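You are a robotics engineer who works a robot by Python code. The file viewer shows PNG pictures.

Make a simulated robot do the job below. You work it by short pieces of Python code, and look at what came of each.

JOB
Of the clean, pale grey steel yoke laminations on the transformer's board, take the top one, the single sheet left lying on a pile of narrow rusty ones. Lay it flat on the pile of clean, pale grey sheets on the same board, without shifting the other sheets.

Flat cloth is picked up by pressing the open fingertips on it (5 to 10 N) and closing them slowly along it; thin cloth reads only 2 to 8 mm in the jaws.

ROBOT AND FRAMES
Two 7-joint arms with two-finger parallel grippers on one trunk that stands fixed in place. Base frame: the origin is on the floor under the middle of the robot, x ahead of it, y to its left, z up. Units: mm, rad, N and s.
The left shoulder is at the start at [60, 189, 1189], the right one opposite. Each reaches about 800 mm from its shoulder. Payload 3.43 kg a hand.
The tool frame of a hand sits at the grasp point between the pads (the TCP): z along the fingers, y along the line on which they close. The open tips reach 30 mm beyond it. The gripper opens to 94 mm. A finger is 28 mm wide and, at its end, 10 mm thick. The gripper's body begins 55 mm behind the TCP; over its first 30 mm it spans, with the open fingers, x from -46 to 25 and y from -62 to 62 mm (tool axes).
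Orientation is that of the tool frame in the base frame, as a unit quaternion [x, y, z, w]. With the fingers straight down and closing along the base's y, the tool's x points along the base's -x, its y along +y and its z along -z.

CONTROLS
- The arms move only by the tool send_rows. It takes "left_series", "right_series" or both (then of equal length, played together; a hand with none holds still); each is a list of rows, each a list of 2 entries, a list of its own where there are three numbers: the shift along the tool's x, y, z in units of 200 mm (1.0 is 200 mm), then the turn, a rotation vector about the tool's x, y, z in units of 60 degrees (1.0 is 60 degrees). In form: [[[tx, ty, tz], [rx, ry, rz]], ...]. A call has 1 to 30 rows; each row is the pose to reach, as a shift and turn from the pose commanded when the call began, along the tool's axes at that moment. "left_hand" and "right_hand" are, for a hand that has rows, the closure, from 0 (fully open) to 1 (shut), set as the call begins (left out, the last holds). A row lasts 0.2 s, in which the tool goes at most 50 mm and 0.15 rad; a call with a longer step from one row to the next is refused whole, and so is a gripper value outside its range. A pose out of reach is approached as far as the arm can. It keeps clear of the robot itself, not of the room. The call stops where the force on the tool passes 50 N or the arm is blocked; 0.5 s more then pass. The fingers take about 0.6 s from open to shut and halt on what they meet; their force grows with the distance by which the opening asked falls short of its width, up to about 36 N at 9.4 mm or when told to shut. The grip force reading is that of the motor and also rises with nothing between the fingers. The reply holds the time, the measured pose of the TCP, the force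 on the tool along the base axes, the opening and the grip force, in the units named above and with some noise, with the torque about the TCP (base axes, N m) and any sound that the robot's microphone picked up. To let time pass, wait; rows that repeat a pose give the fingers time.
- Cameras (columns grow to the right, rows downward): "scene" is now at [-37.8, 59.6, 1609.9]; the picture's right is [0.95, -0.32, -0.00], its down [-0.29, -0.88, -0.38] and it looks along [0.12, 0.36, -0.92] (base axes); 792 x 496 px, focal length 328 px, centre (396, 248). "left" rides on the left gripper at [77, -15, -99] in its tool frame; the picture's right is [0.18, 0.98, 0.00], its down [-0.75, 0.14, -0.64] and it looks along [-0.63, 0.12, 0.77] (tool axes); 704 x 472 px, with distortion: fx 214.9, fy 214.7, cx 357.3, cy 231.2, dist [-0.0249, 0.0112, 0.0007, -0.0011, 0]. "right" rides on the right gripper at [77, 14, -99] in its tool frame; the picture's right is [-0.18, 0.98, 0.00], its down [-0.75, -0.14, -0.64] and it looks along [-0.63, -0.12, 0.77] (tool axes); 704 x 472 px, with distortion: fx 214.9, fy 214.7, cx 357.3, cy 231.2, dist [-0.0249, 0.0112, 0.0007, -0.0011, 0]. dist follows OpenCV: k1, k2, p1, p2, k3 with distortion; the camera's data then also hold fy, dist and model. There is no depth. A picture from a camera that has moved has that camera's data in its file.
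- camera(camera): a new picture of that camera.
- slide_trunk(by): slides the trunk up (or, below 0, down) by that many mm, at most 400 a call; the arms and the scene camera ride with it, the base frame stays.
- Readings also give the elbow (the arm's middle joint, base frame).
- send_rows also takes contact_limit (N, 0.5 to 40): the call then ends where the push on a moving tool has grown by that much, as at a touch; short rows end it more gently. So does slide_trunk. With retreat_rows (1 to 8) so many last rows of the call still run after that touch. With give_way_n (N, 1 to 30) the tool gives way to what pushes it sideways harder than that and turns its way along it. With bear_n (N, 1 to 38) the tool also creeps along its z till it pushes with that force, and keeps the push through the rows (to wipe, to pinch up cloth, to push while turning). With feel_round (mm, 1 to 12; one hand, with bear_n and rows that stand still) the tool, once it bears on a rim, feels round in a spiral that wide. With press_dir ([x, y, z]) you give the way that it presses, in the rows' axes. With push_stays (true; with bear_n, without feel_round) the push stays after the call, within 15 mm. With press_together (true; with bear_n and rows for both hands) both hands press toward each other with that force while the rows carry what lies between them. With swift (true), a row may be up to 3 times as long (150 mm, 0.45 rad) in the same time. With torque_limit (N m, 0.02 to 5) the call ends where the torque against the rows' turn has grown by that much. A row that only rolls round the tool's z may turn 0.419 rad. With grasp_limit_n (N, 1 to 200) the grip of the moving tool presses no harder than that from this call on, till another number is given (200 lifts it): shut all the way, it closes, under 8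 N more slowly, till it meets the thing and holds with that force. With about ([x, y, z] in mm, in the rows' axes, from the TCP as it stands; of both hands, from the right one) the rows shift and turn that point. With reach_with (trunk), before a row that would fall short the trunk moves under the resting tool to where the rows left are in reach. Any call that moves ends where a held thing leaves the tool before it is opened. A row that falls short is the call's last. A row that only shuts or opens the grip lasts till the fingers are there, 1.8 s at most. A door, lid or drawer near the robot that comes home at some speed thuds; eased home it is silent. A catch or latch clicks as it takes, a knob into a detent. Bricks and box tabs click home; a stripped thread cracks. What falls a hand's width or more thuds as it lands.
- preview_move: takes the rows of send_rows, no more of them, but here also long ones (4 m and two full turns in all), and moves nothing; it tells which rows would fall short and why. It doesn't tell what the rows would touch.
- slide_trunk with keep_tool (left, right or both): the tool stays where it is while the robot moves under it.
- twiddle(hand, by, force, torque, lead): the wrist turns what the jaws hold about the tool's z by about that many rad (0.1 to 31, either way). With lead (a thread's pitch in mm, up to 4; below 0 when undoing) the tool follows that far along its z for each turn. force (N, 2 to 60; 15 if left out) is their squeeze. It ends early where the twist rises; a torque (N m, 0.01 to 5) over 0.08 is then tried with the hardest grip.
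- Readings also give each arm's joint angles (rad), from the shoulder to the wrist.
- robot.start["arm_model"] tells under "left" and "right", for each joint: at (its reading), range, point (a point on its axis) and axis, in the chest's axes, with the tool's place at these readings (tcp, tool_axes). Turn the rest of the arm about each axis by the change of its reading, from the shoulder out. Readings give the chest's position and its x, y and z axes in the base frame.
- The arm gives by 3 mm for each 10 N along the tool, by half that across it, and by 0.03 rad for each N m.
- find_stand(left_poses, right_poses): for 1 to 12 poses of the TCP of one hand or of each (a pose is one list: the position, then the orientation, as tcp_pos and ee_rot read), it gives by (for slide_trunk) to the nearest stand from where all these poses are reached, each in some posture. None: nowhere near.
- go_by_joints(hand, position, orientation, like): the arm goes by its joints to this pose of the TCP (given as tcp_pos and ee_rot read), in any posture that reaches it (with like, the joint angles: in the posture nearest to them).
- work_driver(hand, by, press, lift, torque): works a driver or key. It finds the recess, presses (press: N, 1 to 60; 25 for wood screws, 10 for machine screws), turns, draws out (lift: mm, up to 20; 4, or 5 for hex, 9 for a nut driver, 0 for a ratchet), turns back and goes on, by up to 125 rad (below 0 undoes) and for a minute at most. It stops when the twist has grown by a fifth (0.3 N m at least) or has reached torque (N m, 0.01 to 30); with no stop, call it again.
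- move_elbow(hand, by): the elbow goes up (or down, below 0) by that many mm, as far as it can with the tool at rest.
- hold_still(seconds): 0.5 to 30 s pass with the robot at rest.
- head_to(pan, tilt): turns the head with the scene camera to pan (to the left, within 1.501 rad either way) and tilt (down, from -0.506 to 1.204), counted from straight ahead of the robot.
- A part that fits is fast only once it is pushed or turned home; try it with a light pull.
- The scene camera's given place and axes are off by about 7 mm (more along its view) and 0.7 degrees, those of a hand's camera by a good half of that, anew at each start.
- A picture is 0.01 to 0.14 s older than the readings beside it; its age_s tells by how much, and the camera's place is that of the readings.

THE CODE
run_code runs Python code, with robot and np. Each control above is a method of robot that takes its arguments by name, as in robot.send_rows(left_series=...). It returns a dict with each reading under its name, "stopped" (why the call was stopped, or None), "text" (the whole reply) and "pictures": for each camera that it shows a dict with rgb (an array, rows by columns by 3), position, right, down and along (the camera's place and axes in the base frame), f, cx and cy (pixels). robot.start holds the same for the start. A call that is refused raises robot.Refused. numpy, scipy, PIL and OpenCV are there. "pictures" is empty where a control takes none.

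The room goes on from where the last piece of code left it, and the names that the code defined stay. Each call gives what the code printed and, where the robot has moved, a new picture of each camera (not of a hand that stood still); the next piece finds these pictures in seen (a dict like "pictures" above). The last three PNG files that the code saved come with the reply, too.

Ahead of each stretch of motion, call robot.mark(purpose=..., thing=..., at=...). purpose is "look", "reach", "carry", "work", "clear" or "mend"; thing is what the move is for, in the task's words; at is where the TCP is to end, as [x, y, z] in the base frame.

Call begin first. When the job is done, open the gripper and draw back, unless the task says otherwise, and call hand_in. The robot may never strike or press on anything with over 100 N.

Request:
begin()

```text
The code runs in /workdir/runs/start0.
time_s: 0.0
left_tcp_pos: [394.9, 416.9, 944.7]
left_ee_rot: [0.001, 1.0, 0.0, 0.0]
left_ft_force: [-0.5, -0.5, 0.4]
left_ft_torque: [0.02, -0.03, -0.03]
left_width: 93.9
left_finger_force: 0.1
left_joint angles: [0.599, 0.648, 0.339, 1.676, 0.0, 0.48, -0.599]
left_elbow: [263.6, 327.4, 1377.7]
right_tcp_pos: [413.5, 2.3, 967.0]
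right_ee_rot: [0.0, 1.0, 0.0, 0.0]
right_ft_force: [-0.1, 0.6, 0.3]
right_ft_torque: [-0.03, -0.05, -0.03]
right_width: 94.1
right_finger_force: 0.0
right_joint angles: [-0.497, 0.401, 0.7, 1.443, 0.0, 0.597, 0.497]
right_elbow: [253.8, -84.5, 1374.7]
trunk travel left (down, up): [-761.0, 229.0]
chest position: [1.7, 0.5, 1187.8]
chest axes: [[1.0, 0.0, -0.0019], [0.0, 1.0, -0.0013], [0.0019, 0.0013, 1.0]]
head pan, tilt: [1.25, 1.178]
at 0 s; pictures: scene, right, left
```

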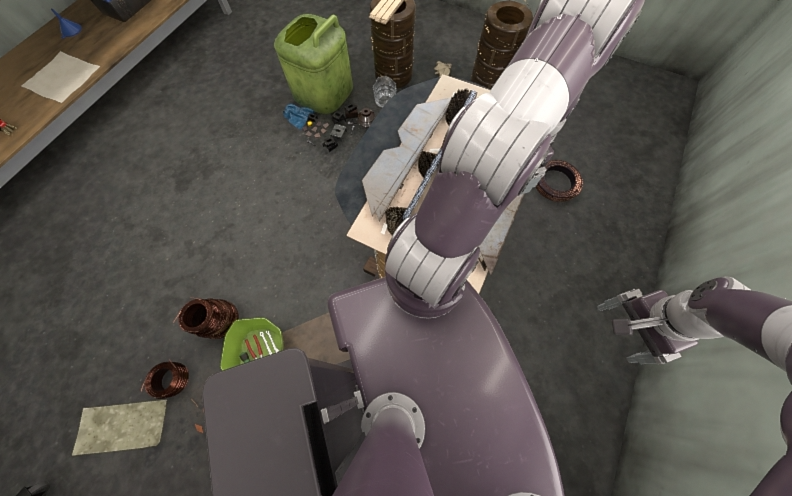

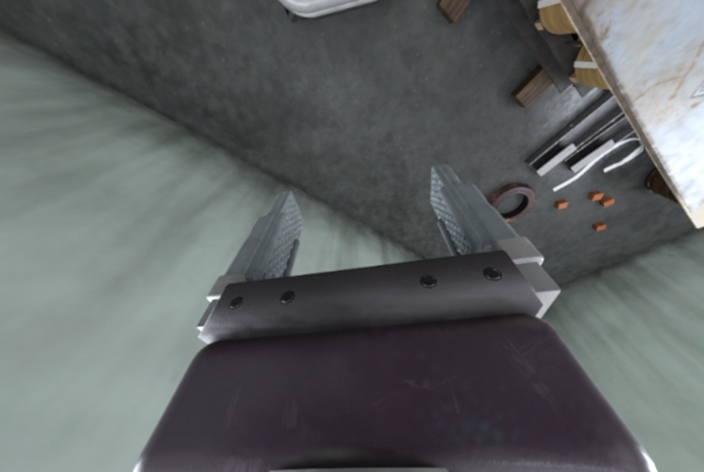

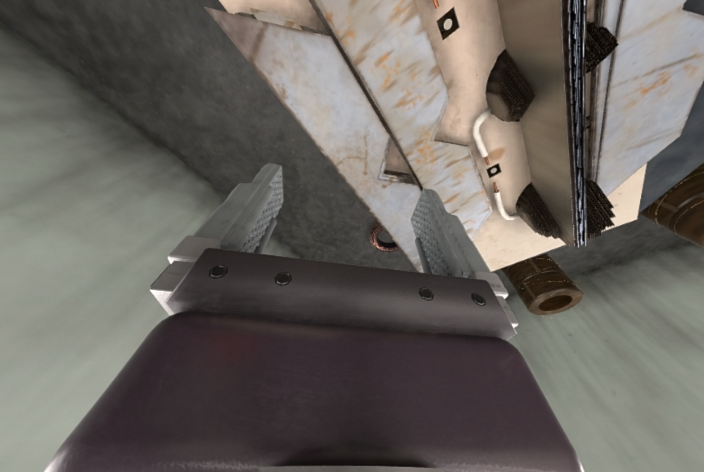

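```python
from PIL import Image
import cv2
print(robot.start.keys())
P=robot.start['pictures']
for k,p in P.items():
    print(k,{a:(b if a!='rgb' else b.shape) for a,b in p.items()})
def save(p,name,box=None,s=2):
    im=Image.fromarray(p['rgb'])
    if box: im=im.crop(box)
    im=im.resize((int(im.width*s),int(im.height*s)),Image.BICUBIC); im.save(name)
save(P['scene'],'a.png',(320,40,600,320),4)
save(P['left'],'b.png',(180,0,704,330),3)
save(P['right'],'c.png',(450,0,704,260),4)
print(robot.start['arm_model'])
```

```text
dict_keys(['stopped', 'text', 'time_s', 'left_tcp_pos', 'left_ee_rot', 'left_ft_force', 'left_ft_torque', 'left_width', 'left_finger_force', 'left_joint angles', 'left_elbow', 'right_tcp_pos', 'right_ee_rot', 'right_ft_force', 'right_ft_torque', 'right_width', 'right_finger_force', 'right_joint angles', 'right_elbow', 'trunk travel left (down, up)', 'chest position', 'chest axes', 'head pan, tilt', 'pictures', 'arm_model'])
scene {'position': array([ -37.8,   59.6, 1609.9]), 'right': array([ 0.9489, -0.3155, -0.0014]), 'down': array([-0.2922, -0.8769, -0.3817]), 'along': array([ 0.1192,  0.3626, -0.9243]), 'f': 327.9, 'cx': 396.0, 'cy': 248.0, 'age_s': 0.103, 'rgb': (496, 792, 3)}
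right {'position': array([ 336.8,   18.6, 1066.7]), 'right': array([ 0.1828,  0.9831, -0.0013]), 'down': array([ 0.7551, -0.1396,  0.6406]), 'along': array([ 0.6296, -0.118 , -0.7679]), 'f': 214.9, 'cx': 357.3, 'cy': 231.2, 'fy': 214.7, 'dist': array([-0.0249,  0.0112,  0.0007, -0.0011,  0.    ]), 'model': 'radial', 'age_s': 0.096, 'rgb': (472, 704, 3)}
left {'position': array([ 319.4,  402.3, 1044.4]), 'right': array([-1.846e-01,  9.828e-01,  4.000e-04]), 'down': array([0.7541, 0.1414, 0.6413]), 'along': array([ 0.6303,  0.1187, -0.7672]), 'f': 214.9, 'cx': 357.3, 'cy': 231.2, 'fy': 214.7, 'dist': array([-0.0249,  0.0112,  0.0007, -0.0011,  0.    ]), 'model': 'radial', 'age_s': 0.102, 'rgb': (472, 704, 3)}
{'left': {'at': [0.59795, 0.64734, 0.33842, 1.67569, 0.00052, 0.47927, -0.59847], 'range': [[-2.25147, 2.25147], [-0.31416, 2.70526], [-0.45379, 1.65806], [0.03491, 2.56563], [-2.86234, 2.86234], [-2.00713, 0.95993], [-3.00197, 3.00197]], 'point': [[57.9, 187.4, -99.3], [57.7, 187.3, 0.7], [136.6, 241.0, 127.6], [261.7, 326.3, 186.7], [320.3, 366.2, 126.1], [390.8, 414.2, -36.8], [391.0, 414.3, -106.8]], 'axis': [[-0.0019, -0.0013, 1.0], [-0.563, 0.8265, 0.0], [-0.563, 0.8265, 0.0], [-0.563, 0.8265, 0.0], [-0.3835, -0.2612, 0.8858], [-0.5633, 0.8263, -0.0002], [-0.0028, -0.0017, 1.0]], 'slides': [False, False, False, False, False, False, False], 'tcp': [391.4, 414.5, -241.8], 'tool_axes': [[-1.0, 0.0001, -0.0028], [0.0, 1.0, 0.0017], [0.0028, 0.0017, -1.0]]}, 'right': {'at': [-0.49672, 0.40073, 0.69988, 1.44286, -0.00017, 0.59725, 0.49672], 'range': [[-2.25147, 2.25147], [-0.31416, 2.70526], [-0.45379, 1.65806], [0.03491, 2.56563], [-2.86234, 2.86234], [-2.00713, 0.95993], [-3.00197, 3.00197]], 'point': [[57.9, -190.2, -99.8], [57.7, -190.4, 0.2], [111.9, -161.0, 146.6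], [250.1, -86.2, 187.9], [318.2, -49.2, 136.1], [409.6, 0.3, -15.6], [409.8, 0.5, -85.6]], 'axis': [[0.0019, 0.0013, -1.0], [-0.4765, 0.8792, 0.0002], [-0.4765, 0.8792, 0.0002], [-0.4765, 0.8792, 0.0002], [0.4967, 0.2694, -0.8251], [-0.4767, 0.8791, 0.0001], [0.0028, 0.0016, -1.0]], 'slides': [False, False, False, False, False, False, False], 'tcp': [410.2, 0.7, -220.6], 'tool_axes': [[-1.0, -0.0001, -0.0028], [-0.0001, 1.0, 0.0016], [0.0028, 0.0016, -1.0]]}}
at 0 s; pictures: a.png, b.png, c.png
```

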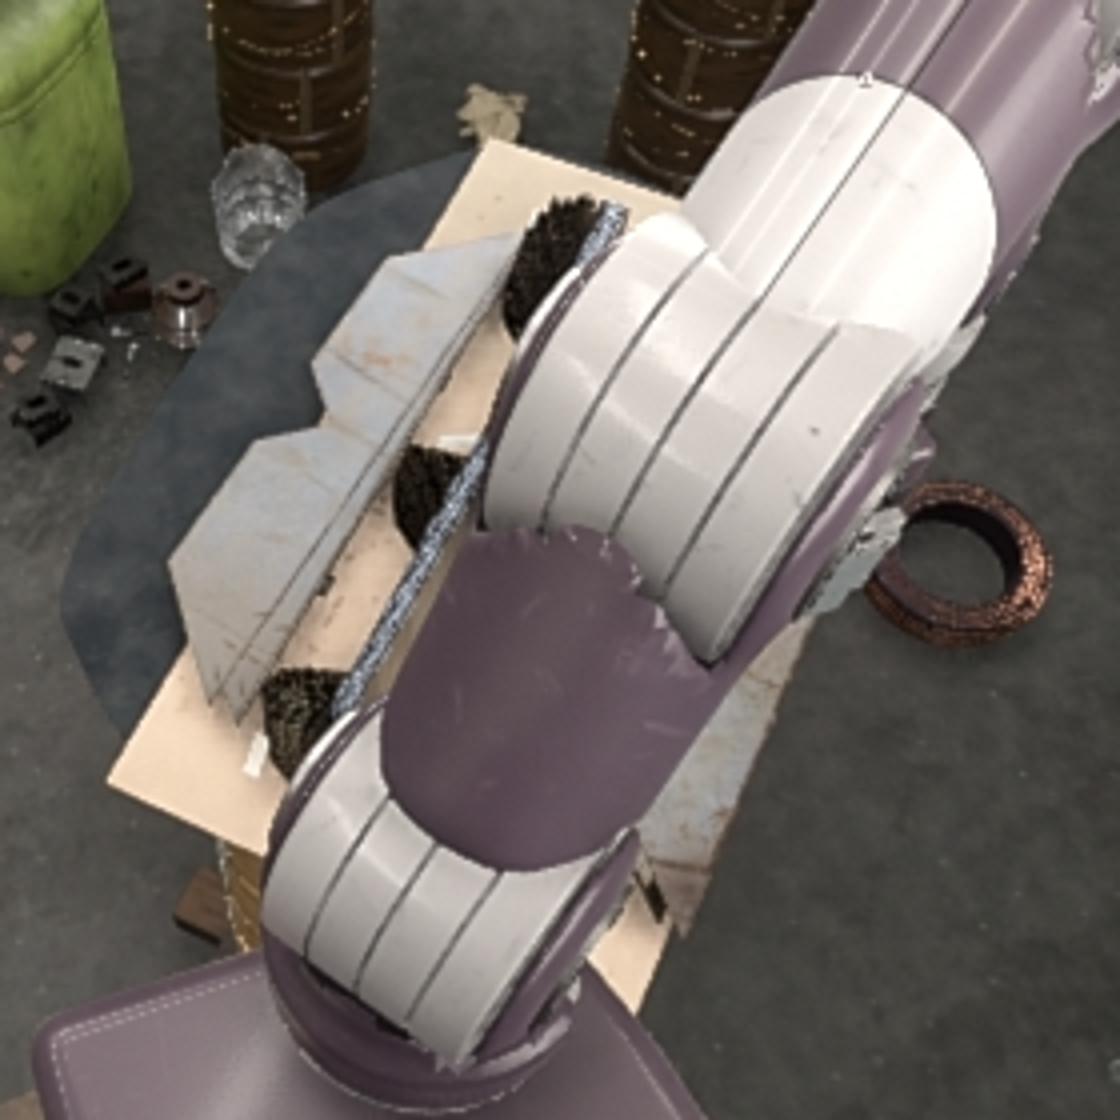

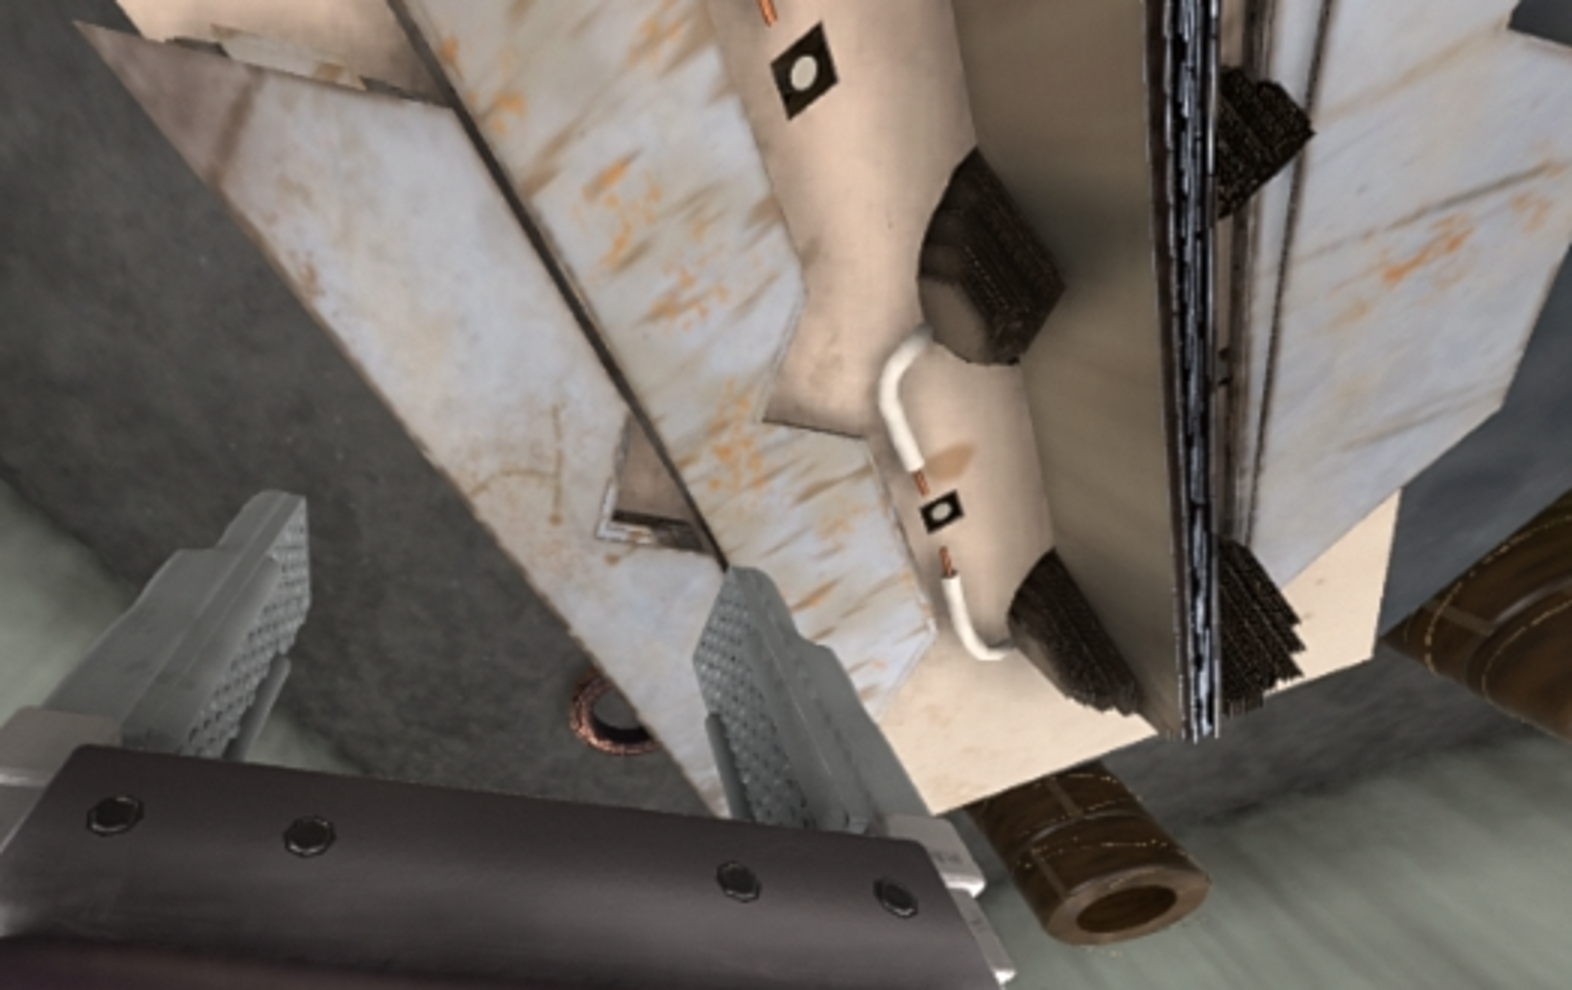

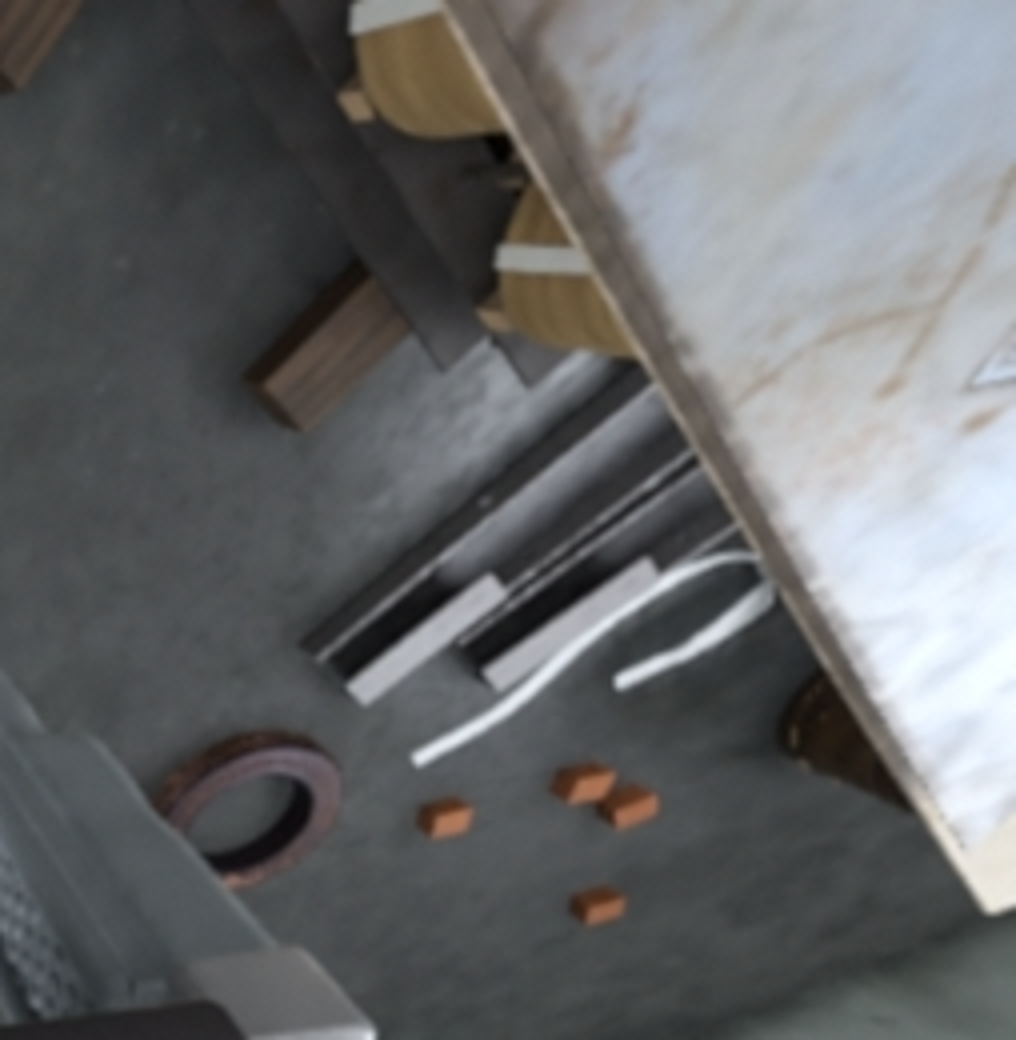

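```python
from scipy.spatial.transform import Rotation as Rot
def ray(p,uv):
    u,v=uv
    if 'dist' in p:
        K=np.array([[p['f'],0,p['cx']],[0,p['fy'],p['cy']],[0,0,1]])
        x,y=cv2.undistortPointsIter(np.array([[[u,v]]],float),K,np.array(p['dist'],float),None,None,(3,100,1e-9))[0,0]
    else:
        x,y=(u-p['cx'])/p['f'],(v-p['cy'])/p['f']
    d=x*np.array(p['right'])+y*np.array(p['down'])+np.array(p['along'])
    return np.array(p['position'],float),d/np.linalg.norm(d)
def tri(*obs):
    A=np.zeros((3,3));b=np.zeros(3);R=[]
    for p,uv in obs:
        o,d=ray(p,uv);M=np.eye(3)-np.outer(d,d);A+=M;b+=M@o;R.append((o,M))
    X=np.linalg.solve(A,b)
    return X.round(1),[round(float(np.linalg.norm(M@(X-o))),1) for o,M in R]
def onz(p,uv,z):
    o,d=ray(p,uv);return o+d*(z-o[2])/d[2]
def proj(p,X):
    X=np.asarray(X,float);D=X-np.array(p['position'])
    z=D@np.array(p['along']);x=D@np.array(p['right'])/z;y=D@np.array(p['down'])/z
    if 'dist' in p:
        k1,k2,p1,p2,k3=p['dist'];r2=x*x+y*y;k=1+k1*r2+k2*r2*r2
        x,y=x*k+2*p1*x*y+p2*(r2+2*x*x),y*k+p1*(r2+2*y*y)+2*p2*x*y
    u=x*p['f']+p['cx'];v=y*p.get('fy',p['f'])+p['cy']
    u=np.where(z>0,u,-1e4);v=np.where(z>0,v,-1e4)
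    return np.stack([u,v],-1)
S,L,Rr=P['scene'],P['left'],P['right']
sa=lambda x,y:(320+x/4-.5,40+y/4-.5); lb=lambda x,y:(180+x/3-.5,y/3-.5); rc=lambda x,y:(450+x/4-.5,y/4-.5)
print('board far left',tri((S,sa(490,140)),(L,lb(1372,658))))
print('A tip',tri((S,sa(682,935)),(L,lb(78,22))))
print('C corner far',tri((S,sa(388,257)),(L,lb(1502,405))))
print('C notch',tri((S,sa(322,425)),(L,lb(1508,28))))
print('A notch',tri((Rr,rc(972,385)),(L,lb(597,538))))
print('A mark',tri((Rr,rc(890,388)),(L,lb(556,520))))
print('ring',tri((Rr,rc(245,812)),(S,sa(957,560))))
def ortho(p,z,x0,x1,y0,y1,s=1.0,name=None,grid=50):
    # picture up = +x, picture left = +y
    ys=np.arange(y1,y0,-1/s);xs=np.arange(x1,x0,-1/s)
    Y,X=np.meshgrid(ys,xs);uv=proj(p,np.stack([X,Y,np.full_like(X,z)],-1)).astype(np.float32)
    im=cv2.remap(p['rgb'],uv[...,0],uv[...,1],cv2.INTER_CUBIC)
    if grid:
      for x in range(int(np.ceil(x0/grid)*grid),int(x1),grid):
        r=int((x1-x)*s);cv2.line(im,(0,r),(12,r),(0,255,0),1);cv2.putText(im,str(x),(14,r+4),0,0.4,(0,255,0),1)
        for y in range(int(np.ceil(y0/grid)*grid),int(y1),grid):
            cv2.circle(im,(int((y1-y)*s),r),1,(0,255,0),-1)
      for y in range(int(np.ceil(y0/grid)*grid),int(y1),grid):
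        c=int((y1-y)*s);cv2.line(im,(c,0),(c,12),(0,255,0),1);cv2.putText(im,str(y),(c-12,24),0,0.4,(0,255,0),1)
    if name: Image.fromarray(im).save(name)
    return im
```

```text
board far left (array([ 489.8, 1082.9,  659.7]), [6.7, 6.7])
A tip (array([307.3, 246.2, 729.5]), [5.2, 5.2])
C corner far (array([329.8, 941.1, 682.9]), [10.2, 10.2])
C notch (array([215.7, 782.7, 676.9]), [7.7, 7.7])
A notch (array([470.6, 466.9, 714.4]), [1.3, 1.3])
A mark (array([465.3, 442.5, 713.9]), [0.8, 0.8])
ring (array([1201.6,  808.5,  -27.2]), [17.4, 17.4])
at 0 s; pictures: none, as the robot has not moved
```

```python
ortho(S,700,-100,900,150,1150,1.2,'a.png');ortho(L,712,-100,900,150,1150,1.2,'b.png');ortho(Rr,712,-100,900,150,1150,1.2,'c.png')
```

```text
at 0 s; pictures: a.png, b.png, c.png
```

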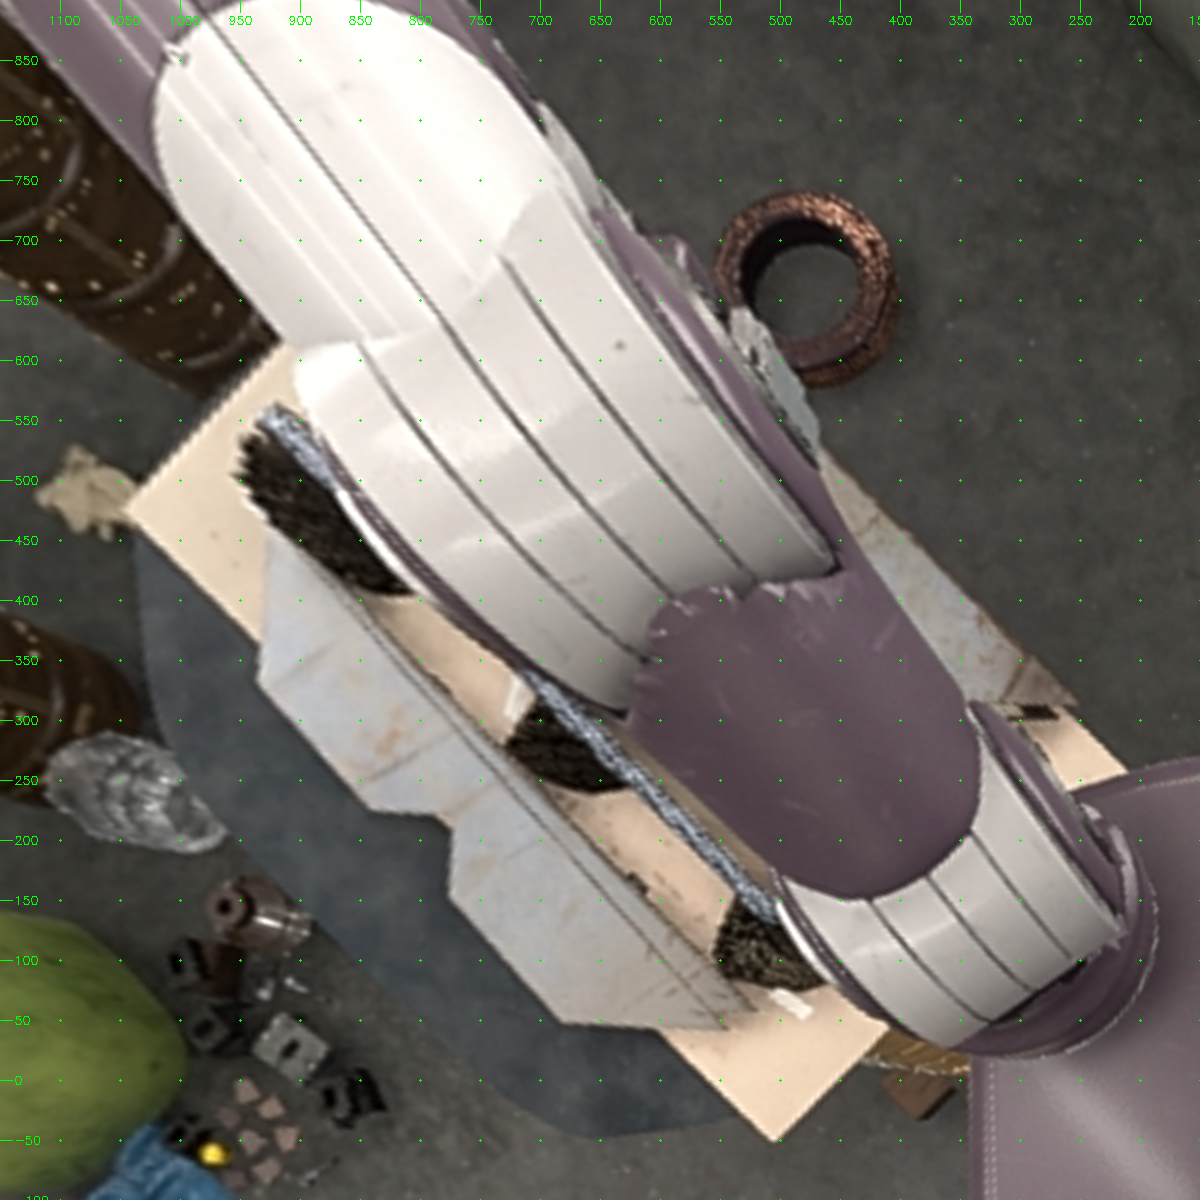

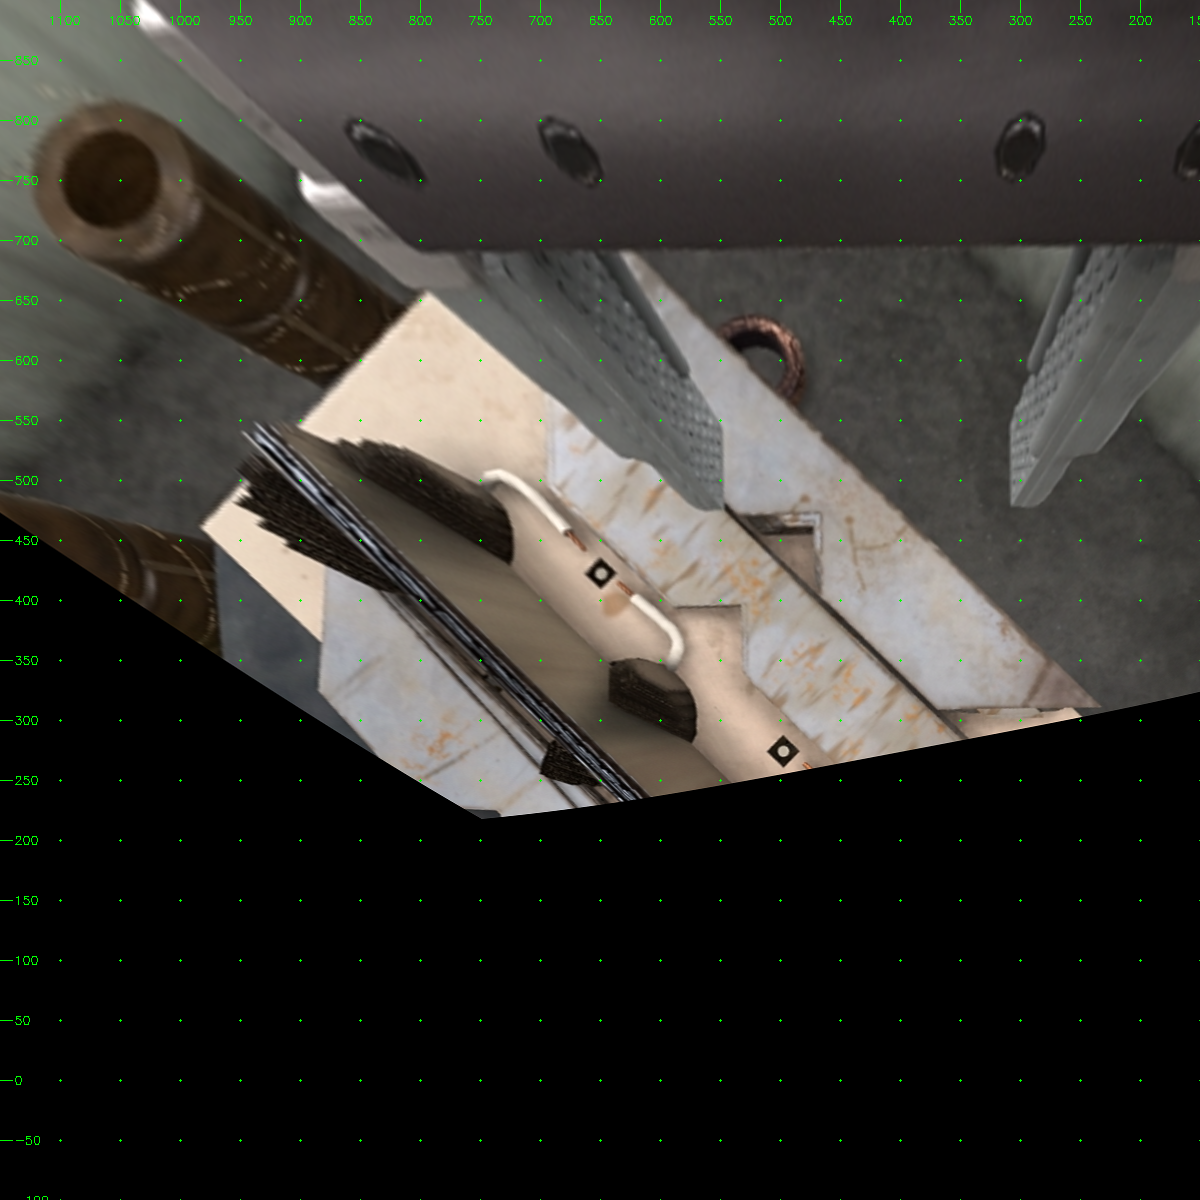

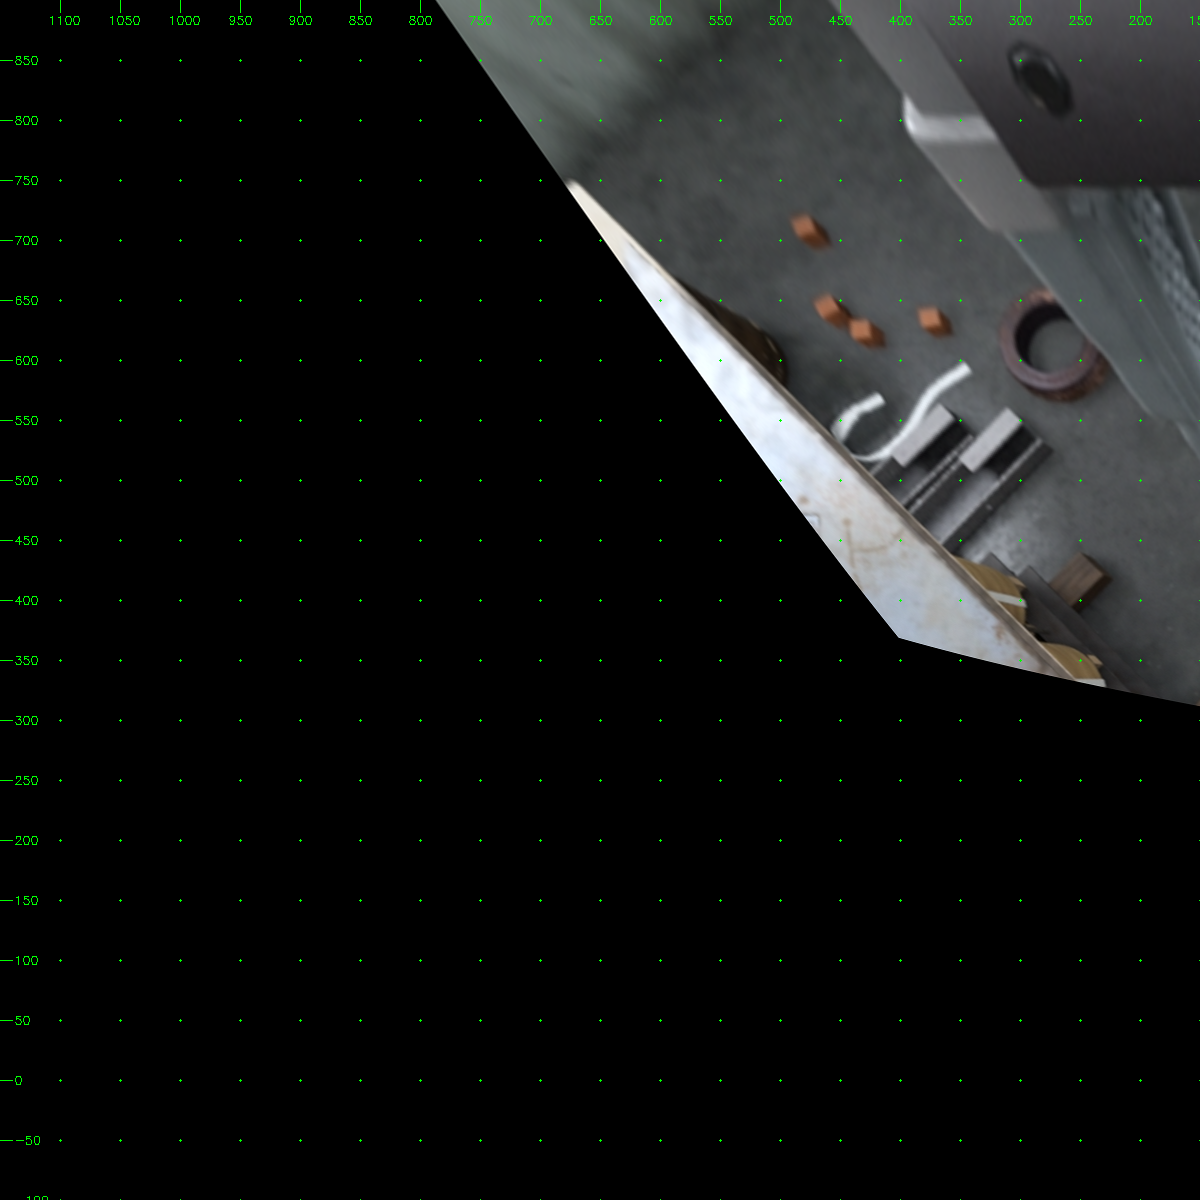

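```python
from scipy.optimize import least_squares
from scipy.spatial.transform import Slerp
AM=robot.start['arm_model'];CH0=np.array(robot.start['chest position']);CA=np.array(robot.start['chest axes']).T
def fk(h,q,dz=0):
    m=AM[h];Rm=np.eye(3);t=np.zeros(3);pts=[]
    for i in range(7):
        p=np.array(m['point'][i]);a=np.array(m['axis'][i]);a=a/np.linalg.norm(a)
        pts.append(Rm@p+t)
        Ri=Rot.from_rotvec(a*(q[i]-m['at'][i])).as_matrix()
        t=Rm@(p-Ri@p)+t;Rm=Rm@Ri
    w=lambda x:CA@x+CH0+[0,0,dz]
    return w(Rm@np.array(m['tcp'])+t),CA@Rm@np.array(m['tool_axes']).T,[w(x) for x in pts]
def ik(h,pos,Rm,q0,dz=0):
    rg=np.array(AM[h]['range']);q0=np.clip(q0,rg[:,0]+1e-3,rg[:,1]-1e-3)
    def f(q):
        p,R_,_=fk(h,q,dz);return np.r_[p-pos,300*Rot.from_matrix(R_@Rm.T).as_rotvec(),0.5*(q-q0)]
    r=least_squares(f,q0,bounds=(rg[:,0],rg[:,1]));return r.x,np.linalg.norm(r.fun[:6])
def horiz(yaw,yup,pitch=0):
    a=np.radians(yaw);b=np.radians(pitch);z=np.array([np.cos(a)*np.cos(b),np.sin(a)*np.cos(b),-np.sin(b)])
    y=np.array([0,0,1.0*yup]);y=y-z*(y@z);y/=np.linalg.norm(y);return np.c_[np.cross(y,z),y,z]
def down(yaw): return Rot.from_euler('z',yaw,degrees=True).as_matrix()@np.diag([-1.,1,-1])
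print(fk('left',robot.start['left_joint angles'])[:2])
np.set_printoptions(precision=3,suppress=True,linewidth=150)
for dz in (-200,-250,-300,-350,-400):
  for yaw in (0,10,20):
    q,e=ik('left',np.array([92,725,695]),horiz(yaw,1),[1.8,1.2,.3,.6,-1.5,-1.6,0],dz)
    q2,e2=ik('left',np.array([92,725,695]),horiz(yaw,1),[1.8,1.2,.3,.6,1.5,-1.6,0],dz)
    print('L',dz,yaw,q if e<e2 else q2,round(min(e,e2),1))
  for yaw in (90,105):
    q,e=ik('right',np.array([440,350,715]),horiz(yaw,-1),[-.7,1.2,.3,.6,-1.5,-1.,0],dz)
    q2,e2=ik('right',np.array([440,350,715]),horiz(yaw,-1),[-.7,1.2,.3,.6,1.5,-1.,0],dz)
    print('R',dz,yaw,q if e<e2 else q2,round(min(e,e2),1))
pose=lambda p,Rm:[float(x) for x in list(p)+list(Rot.from_matrix(Rm).as_quat())]
print(robot.find_stand(left_poses=[pose([92,725,695],horiz(8,1))],right_poses=[pose([440,350,715],horiz(100,-1))])['text'])
```

```text
(array([391.8307233 , 414.70486646, 944.22536847]), array([[-1.00000510e+00, -5.56199958e-05, -1.11868789e-03],
       [ 3.79177256e-05,  1.00000205e+00, -6.86551439e-04],
       [ 1.11848976e-03, -6.86485432e-04, -1.00000715e+00]]))
L -200 0 [ 1.887  2.049 -0.215  0.343 -1.746 -1.765 -0.628] 34.9
L -200 10 [ 1.897  2.076 -0.215  0.343 -1.659 -1.676 -0.638] 9.2
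L -200 20 [ 1.901  1.674  0.372  0.341 -1.557 -1.558 -0.816] 0.0
R -200 90 [-0.721  1.658  0.4    0.243 -1.04  -1.056 -0.872] 0.0
R -200 105 [-0.672  2.029 -0.215  0.343 -1.33  -1.199 -0.628] 18.7
L -250 0 [ 1.884  1.977 -0.215  0.343 -1.73  -1.808 -0.555] 17.0
L -250 10 [ 1.896  1.675  0.243  0.32  -1.664 -1.689 -0.672] 0.0
L -250 20 [ 1.901  1.383  0.562  0.486 -1.556 -1.558 -0.86 ] 0.0
R -250 90 [-0.721  1.361  0.603  0.377 -1.021 -1.077 -0.912] 0.0
R -250 105 [-0.668  1.953 -0.213  0.342 -1.363 -1.217 -0.549] 1.4
L -300 0 [ 1.882  1.9   -0.214  0.342 -1.711 -1.845 -0.477] 2.0
L -300 10 [ 1.896  1.384  0.446  0.442 -1.669 -1.686 -0.708] 0.0
L -300 20 [ 1.901  1.169  0.645  0.621 -1.556 -1.558 -0.865] 0.0
R -300 90 [-0.721  1.204  0.457  0.764 -0.985 -1.122 -0.992] 0.0
R -300 105 [-0.667  1.496  0.305  0.332 -1.346 -1.23  -0.602] 0.0
L -350 0 [ 1.881  1.485  0.234  0.349 -1.723 -1.842 -0.519] 0.0
L -350 10 [ 1.896  1.185  0.524  0.558 -1.668 -1.686 -0.701] 0.0
L -350 20 [ 1.901  0.997  0.675  0.74  -1.556 -1.558 -0.842] 0.0
R -350 90 [-0.721  1.05   0.472  0.874 -0.997 -1.106 -0.965] 0.0
R -350 105 [-0.667  1.275  0.425  0.433 -1.346 -1.23  -0.601] 0.0
L -400 0 [ 1.881  1.281  0.341  0.436 -1.72  -1.844 -0.507] 0.0
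L -400 10 [ 1.896  1.031  0.548  0.653 -1.664 -1.69  -0.667] 0.0
L -400 20 [ 1.901  0.856  0.672  0.84  -1.557 -1.557 -0.797] 0.0
R -400 90 [-0.721  0.927  0.454  0.964 -1.019 -1.079 -0.917] 0.0
R -400 105 [-0.667  1.118  0.462  0.52  -1.357 -1.223 -0.566] 0.0
by: -500.0
at 0 s; pictures: scene
```

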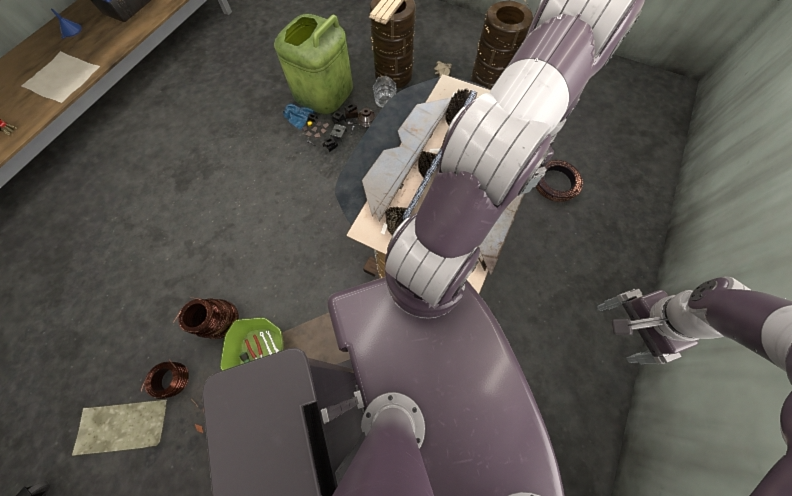

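```python
print('wall',onz(S,(700,75),0),onz(S,(620,470),0))
ST=dict(robot.start)
def cur(h): return np.array(ST[h+'_tcp_pos'],float),Rot.from_quat(ST[h+'_ee_rot']).as_matrix()
def upd(r):
    for k,v in r.items():
        if k!='pictures': ST[k]=v
    return r
def path(wps,n=None,step=40,ang=0.12,ease=True):
    # wps: list of (pos,R), first is the present pose; smooth, eased
    from scipy.interpolate import PchipInterpolator
    ps=np.array([w[0] for w in wps],float);Rs=Rot.from_matrix([w[1] for w in wps])
    d=[max(np.linalg.norm(ps[i+1]-ps[i])/step,(Rs[i+1]*Rs[i].inv()).magnitude()/ang,1e-3) for i in range(len(ps)-1)]
    s=np.r_[0,np.cumsum(d)]
    if n is None: n=int(np.ceil(s[-1]))+(2 if ease else 0)
    w=np.ones(n)
    if ease and n>=4: w[0]=w[-1]=.35;w[1]=w[-2]=.75
    t=np.clip(np.cumsum(w)/w.sum()*s[-1],0,s[-1])
    return list(zip(PchipInterpolator(s,ps)(t),Slerp(s,Rs)(t).as_matrix()))
def rows(h,poses,base=None):
    p0,R0=base if base is not None else cur(h)
    return [[(R0.T@(p-p0)/200).tolist(),(Rot.from_matrix(R0.T@R_).as_rotvec()/np.radians(60)).tolist()] for p,R_ in poses]
def show(h):
    p,R_=cur(h);print(h,'pos',p,'z',R_[:,2],'y',R_[:,1],'F',ST[h+'_ft_force'],'T',ST[h+'_ft_torque'],'w',ST[h+'_width'],'ff',ST[h+'_finger_force'],'q',ST[h+'_joint angles'],'stopped',ST['stopped'],'chest',ST['chest position'])
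tgt=np.array([90,620,950.])
robot.mark(purpose='reach',thing='single pale grey lamination on the rusty pile',at=tgt.tolist())
rw=rows('left',path([cur('left'),(tgt,down(10))]))
print(robot.preview_move(left_series=rw)['text'])
r=upd(robot.send_rows(left_series=rw));show('left')
```

```text
wall [2525.503 1243.881    0.   ] [ 736.897 -547.841    0.   ]
every row is in reach
left pos [ 90.6 619.4 948.8] z [ 0.    -0.002 -1.   ] y [-0.171  0.985 -0.002] F [-0.4, -0.1, -0.7] T [0.02, -0.02, -0.02] w 93.9 ff 0.1 q [1.504, 0.702, 0.311, 1.562, 0.003, 0.569, -1.335] stopped None chest [0.9, 3.5, 1189.2]
at 3 s; pictures: scene, left
```

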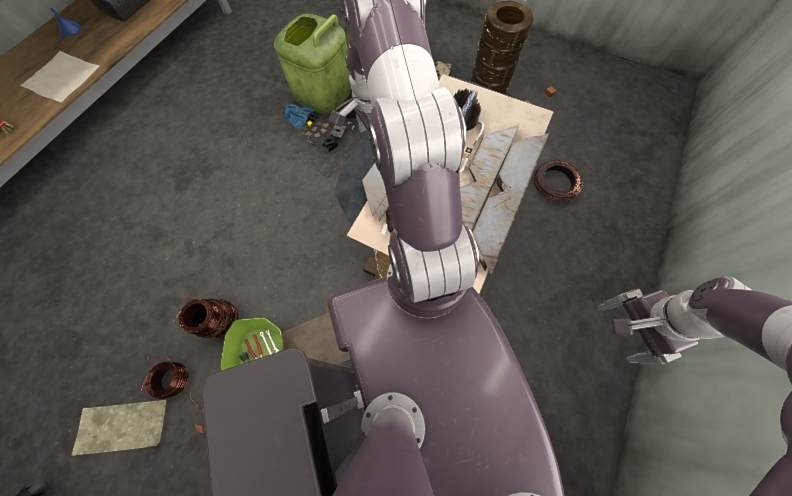

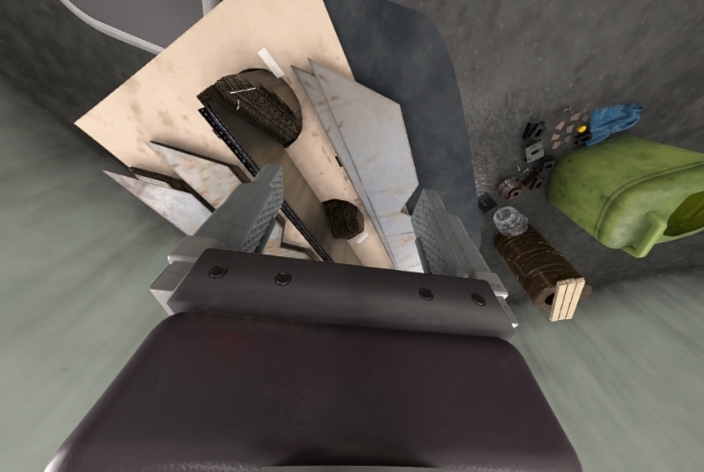

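```python
def avg(cam,n=6):
    ps=[robot.camera(camera=cam)['pictures'][cam] for i in range(n)]
    p=dict(ps[-1]);p['rgb']=np.mean([q['rgb'] for q in ps],0).round().astype(np.uint8)
    for k in ('position','right','down','along'): p[k]=np.mean([q[k] for q in ps],0)
    return p
S1,L1,R1=avg('scene'),avg('left'),avg('right')
print(S1['position'],L1['position'],R1['position'])
save(S1,'a.png',(430,70,580,300),6);save(L1,'b.png',(270,30,450,280),6);save(L1,'c.png',(60,60,320,270),6)
```

```text
[ -39.4   60.9 1609.8] [  17.3  592.8 1049.1] [ 336.5   19.1 1067. ]
at 3 s; pictures: a.png, b.png, c.png
```

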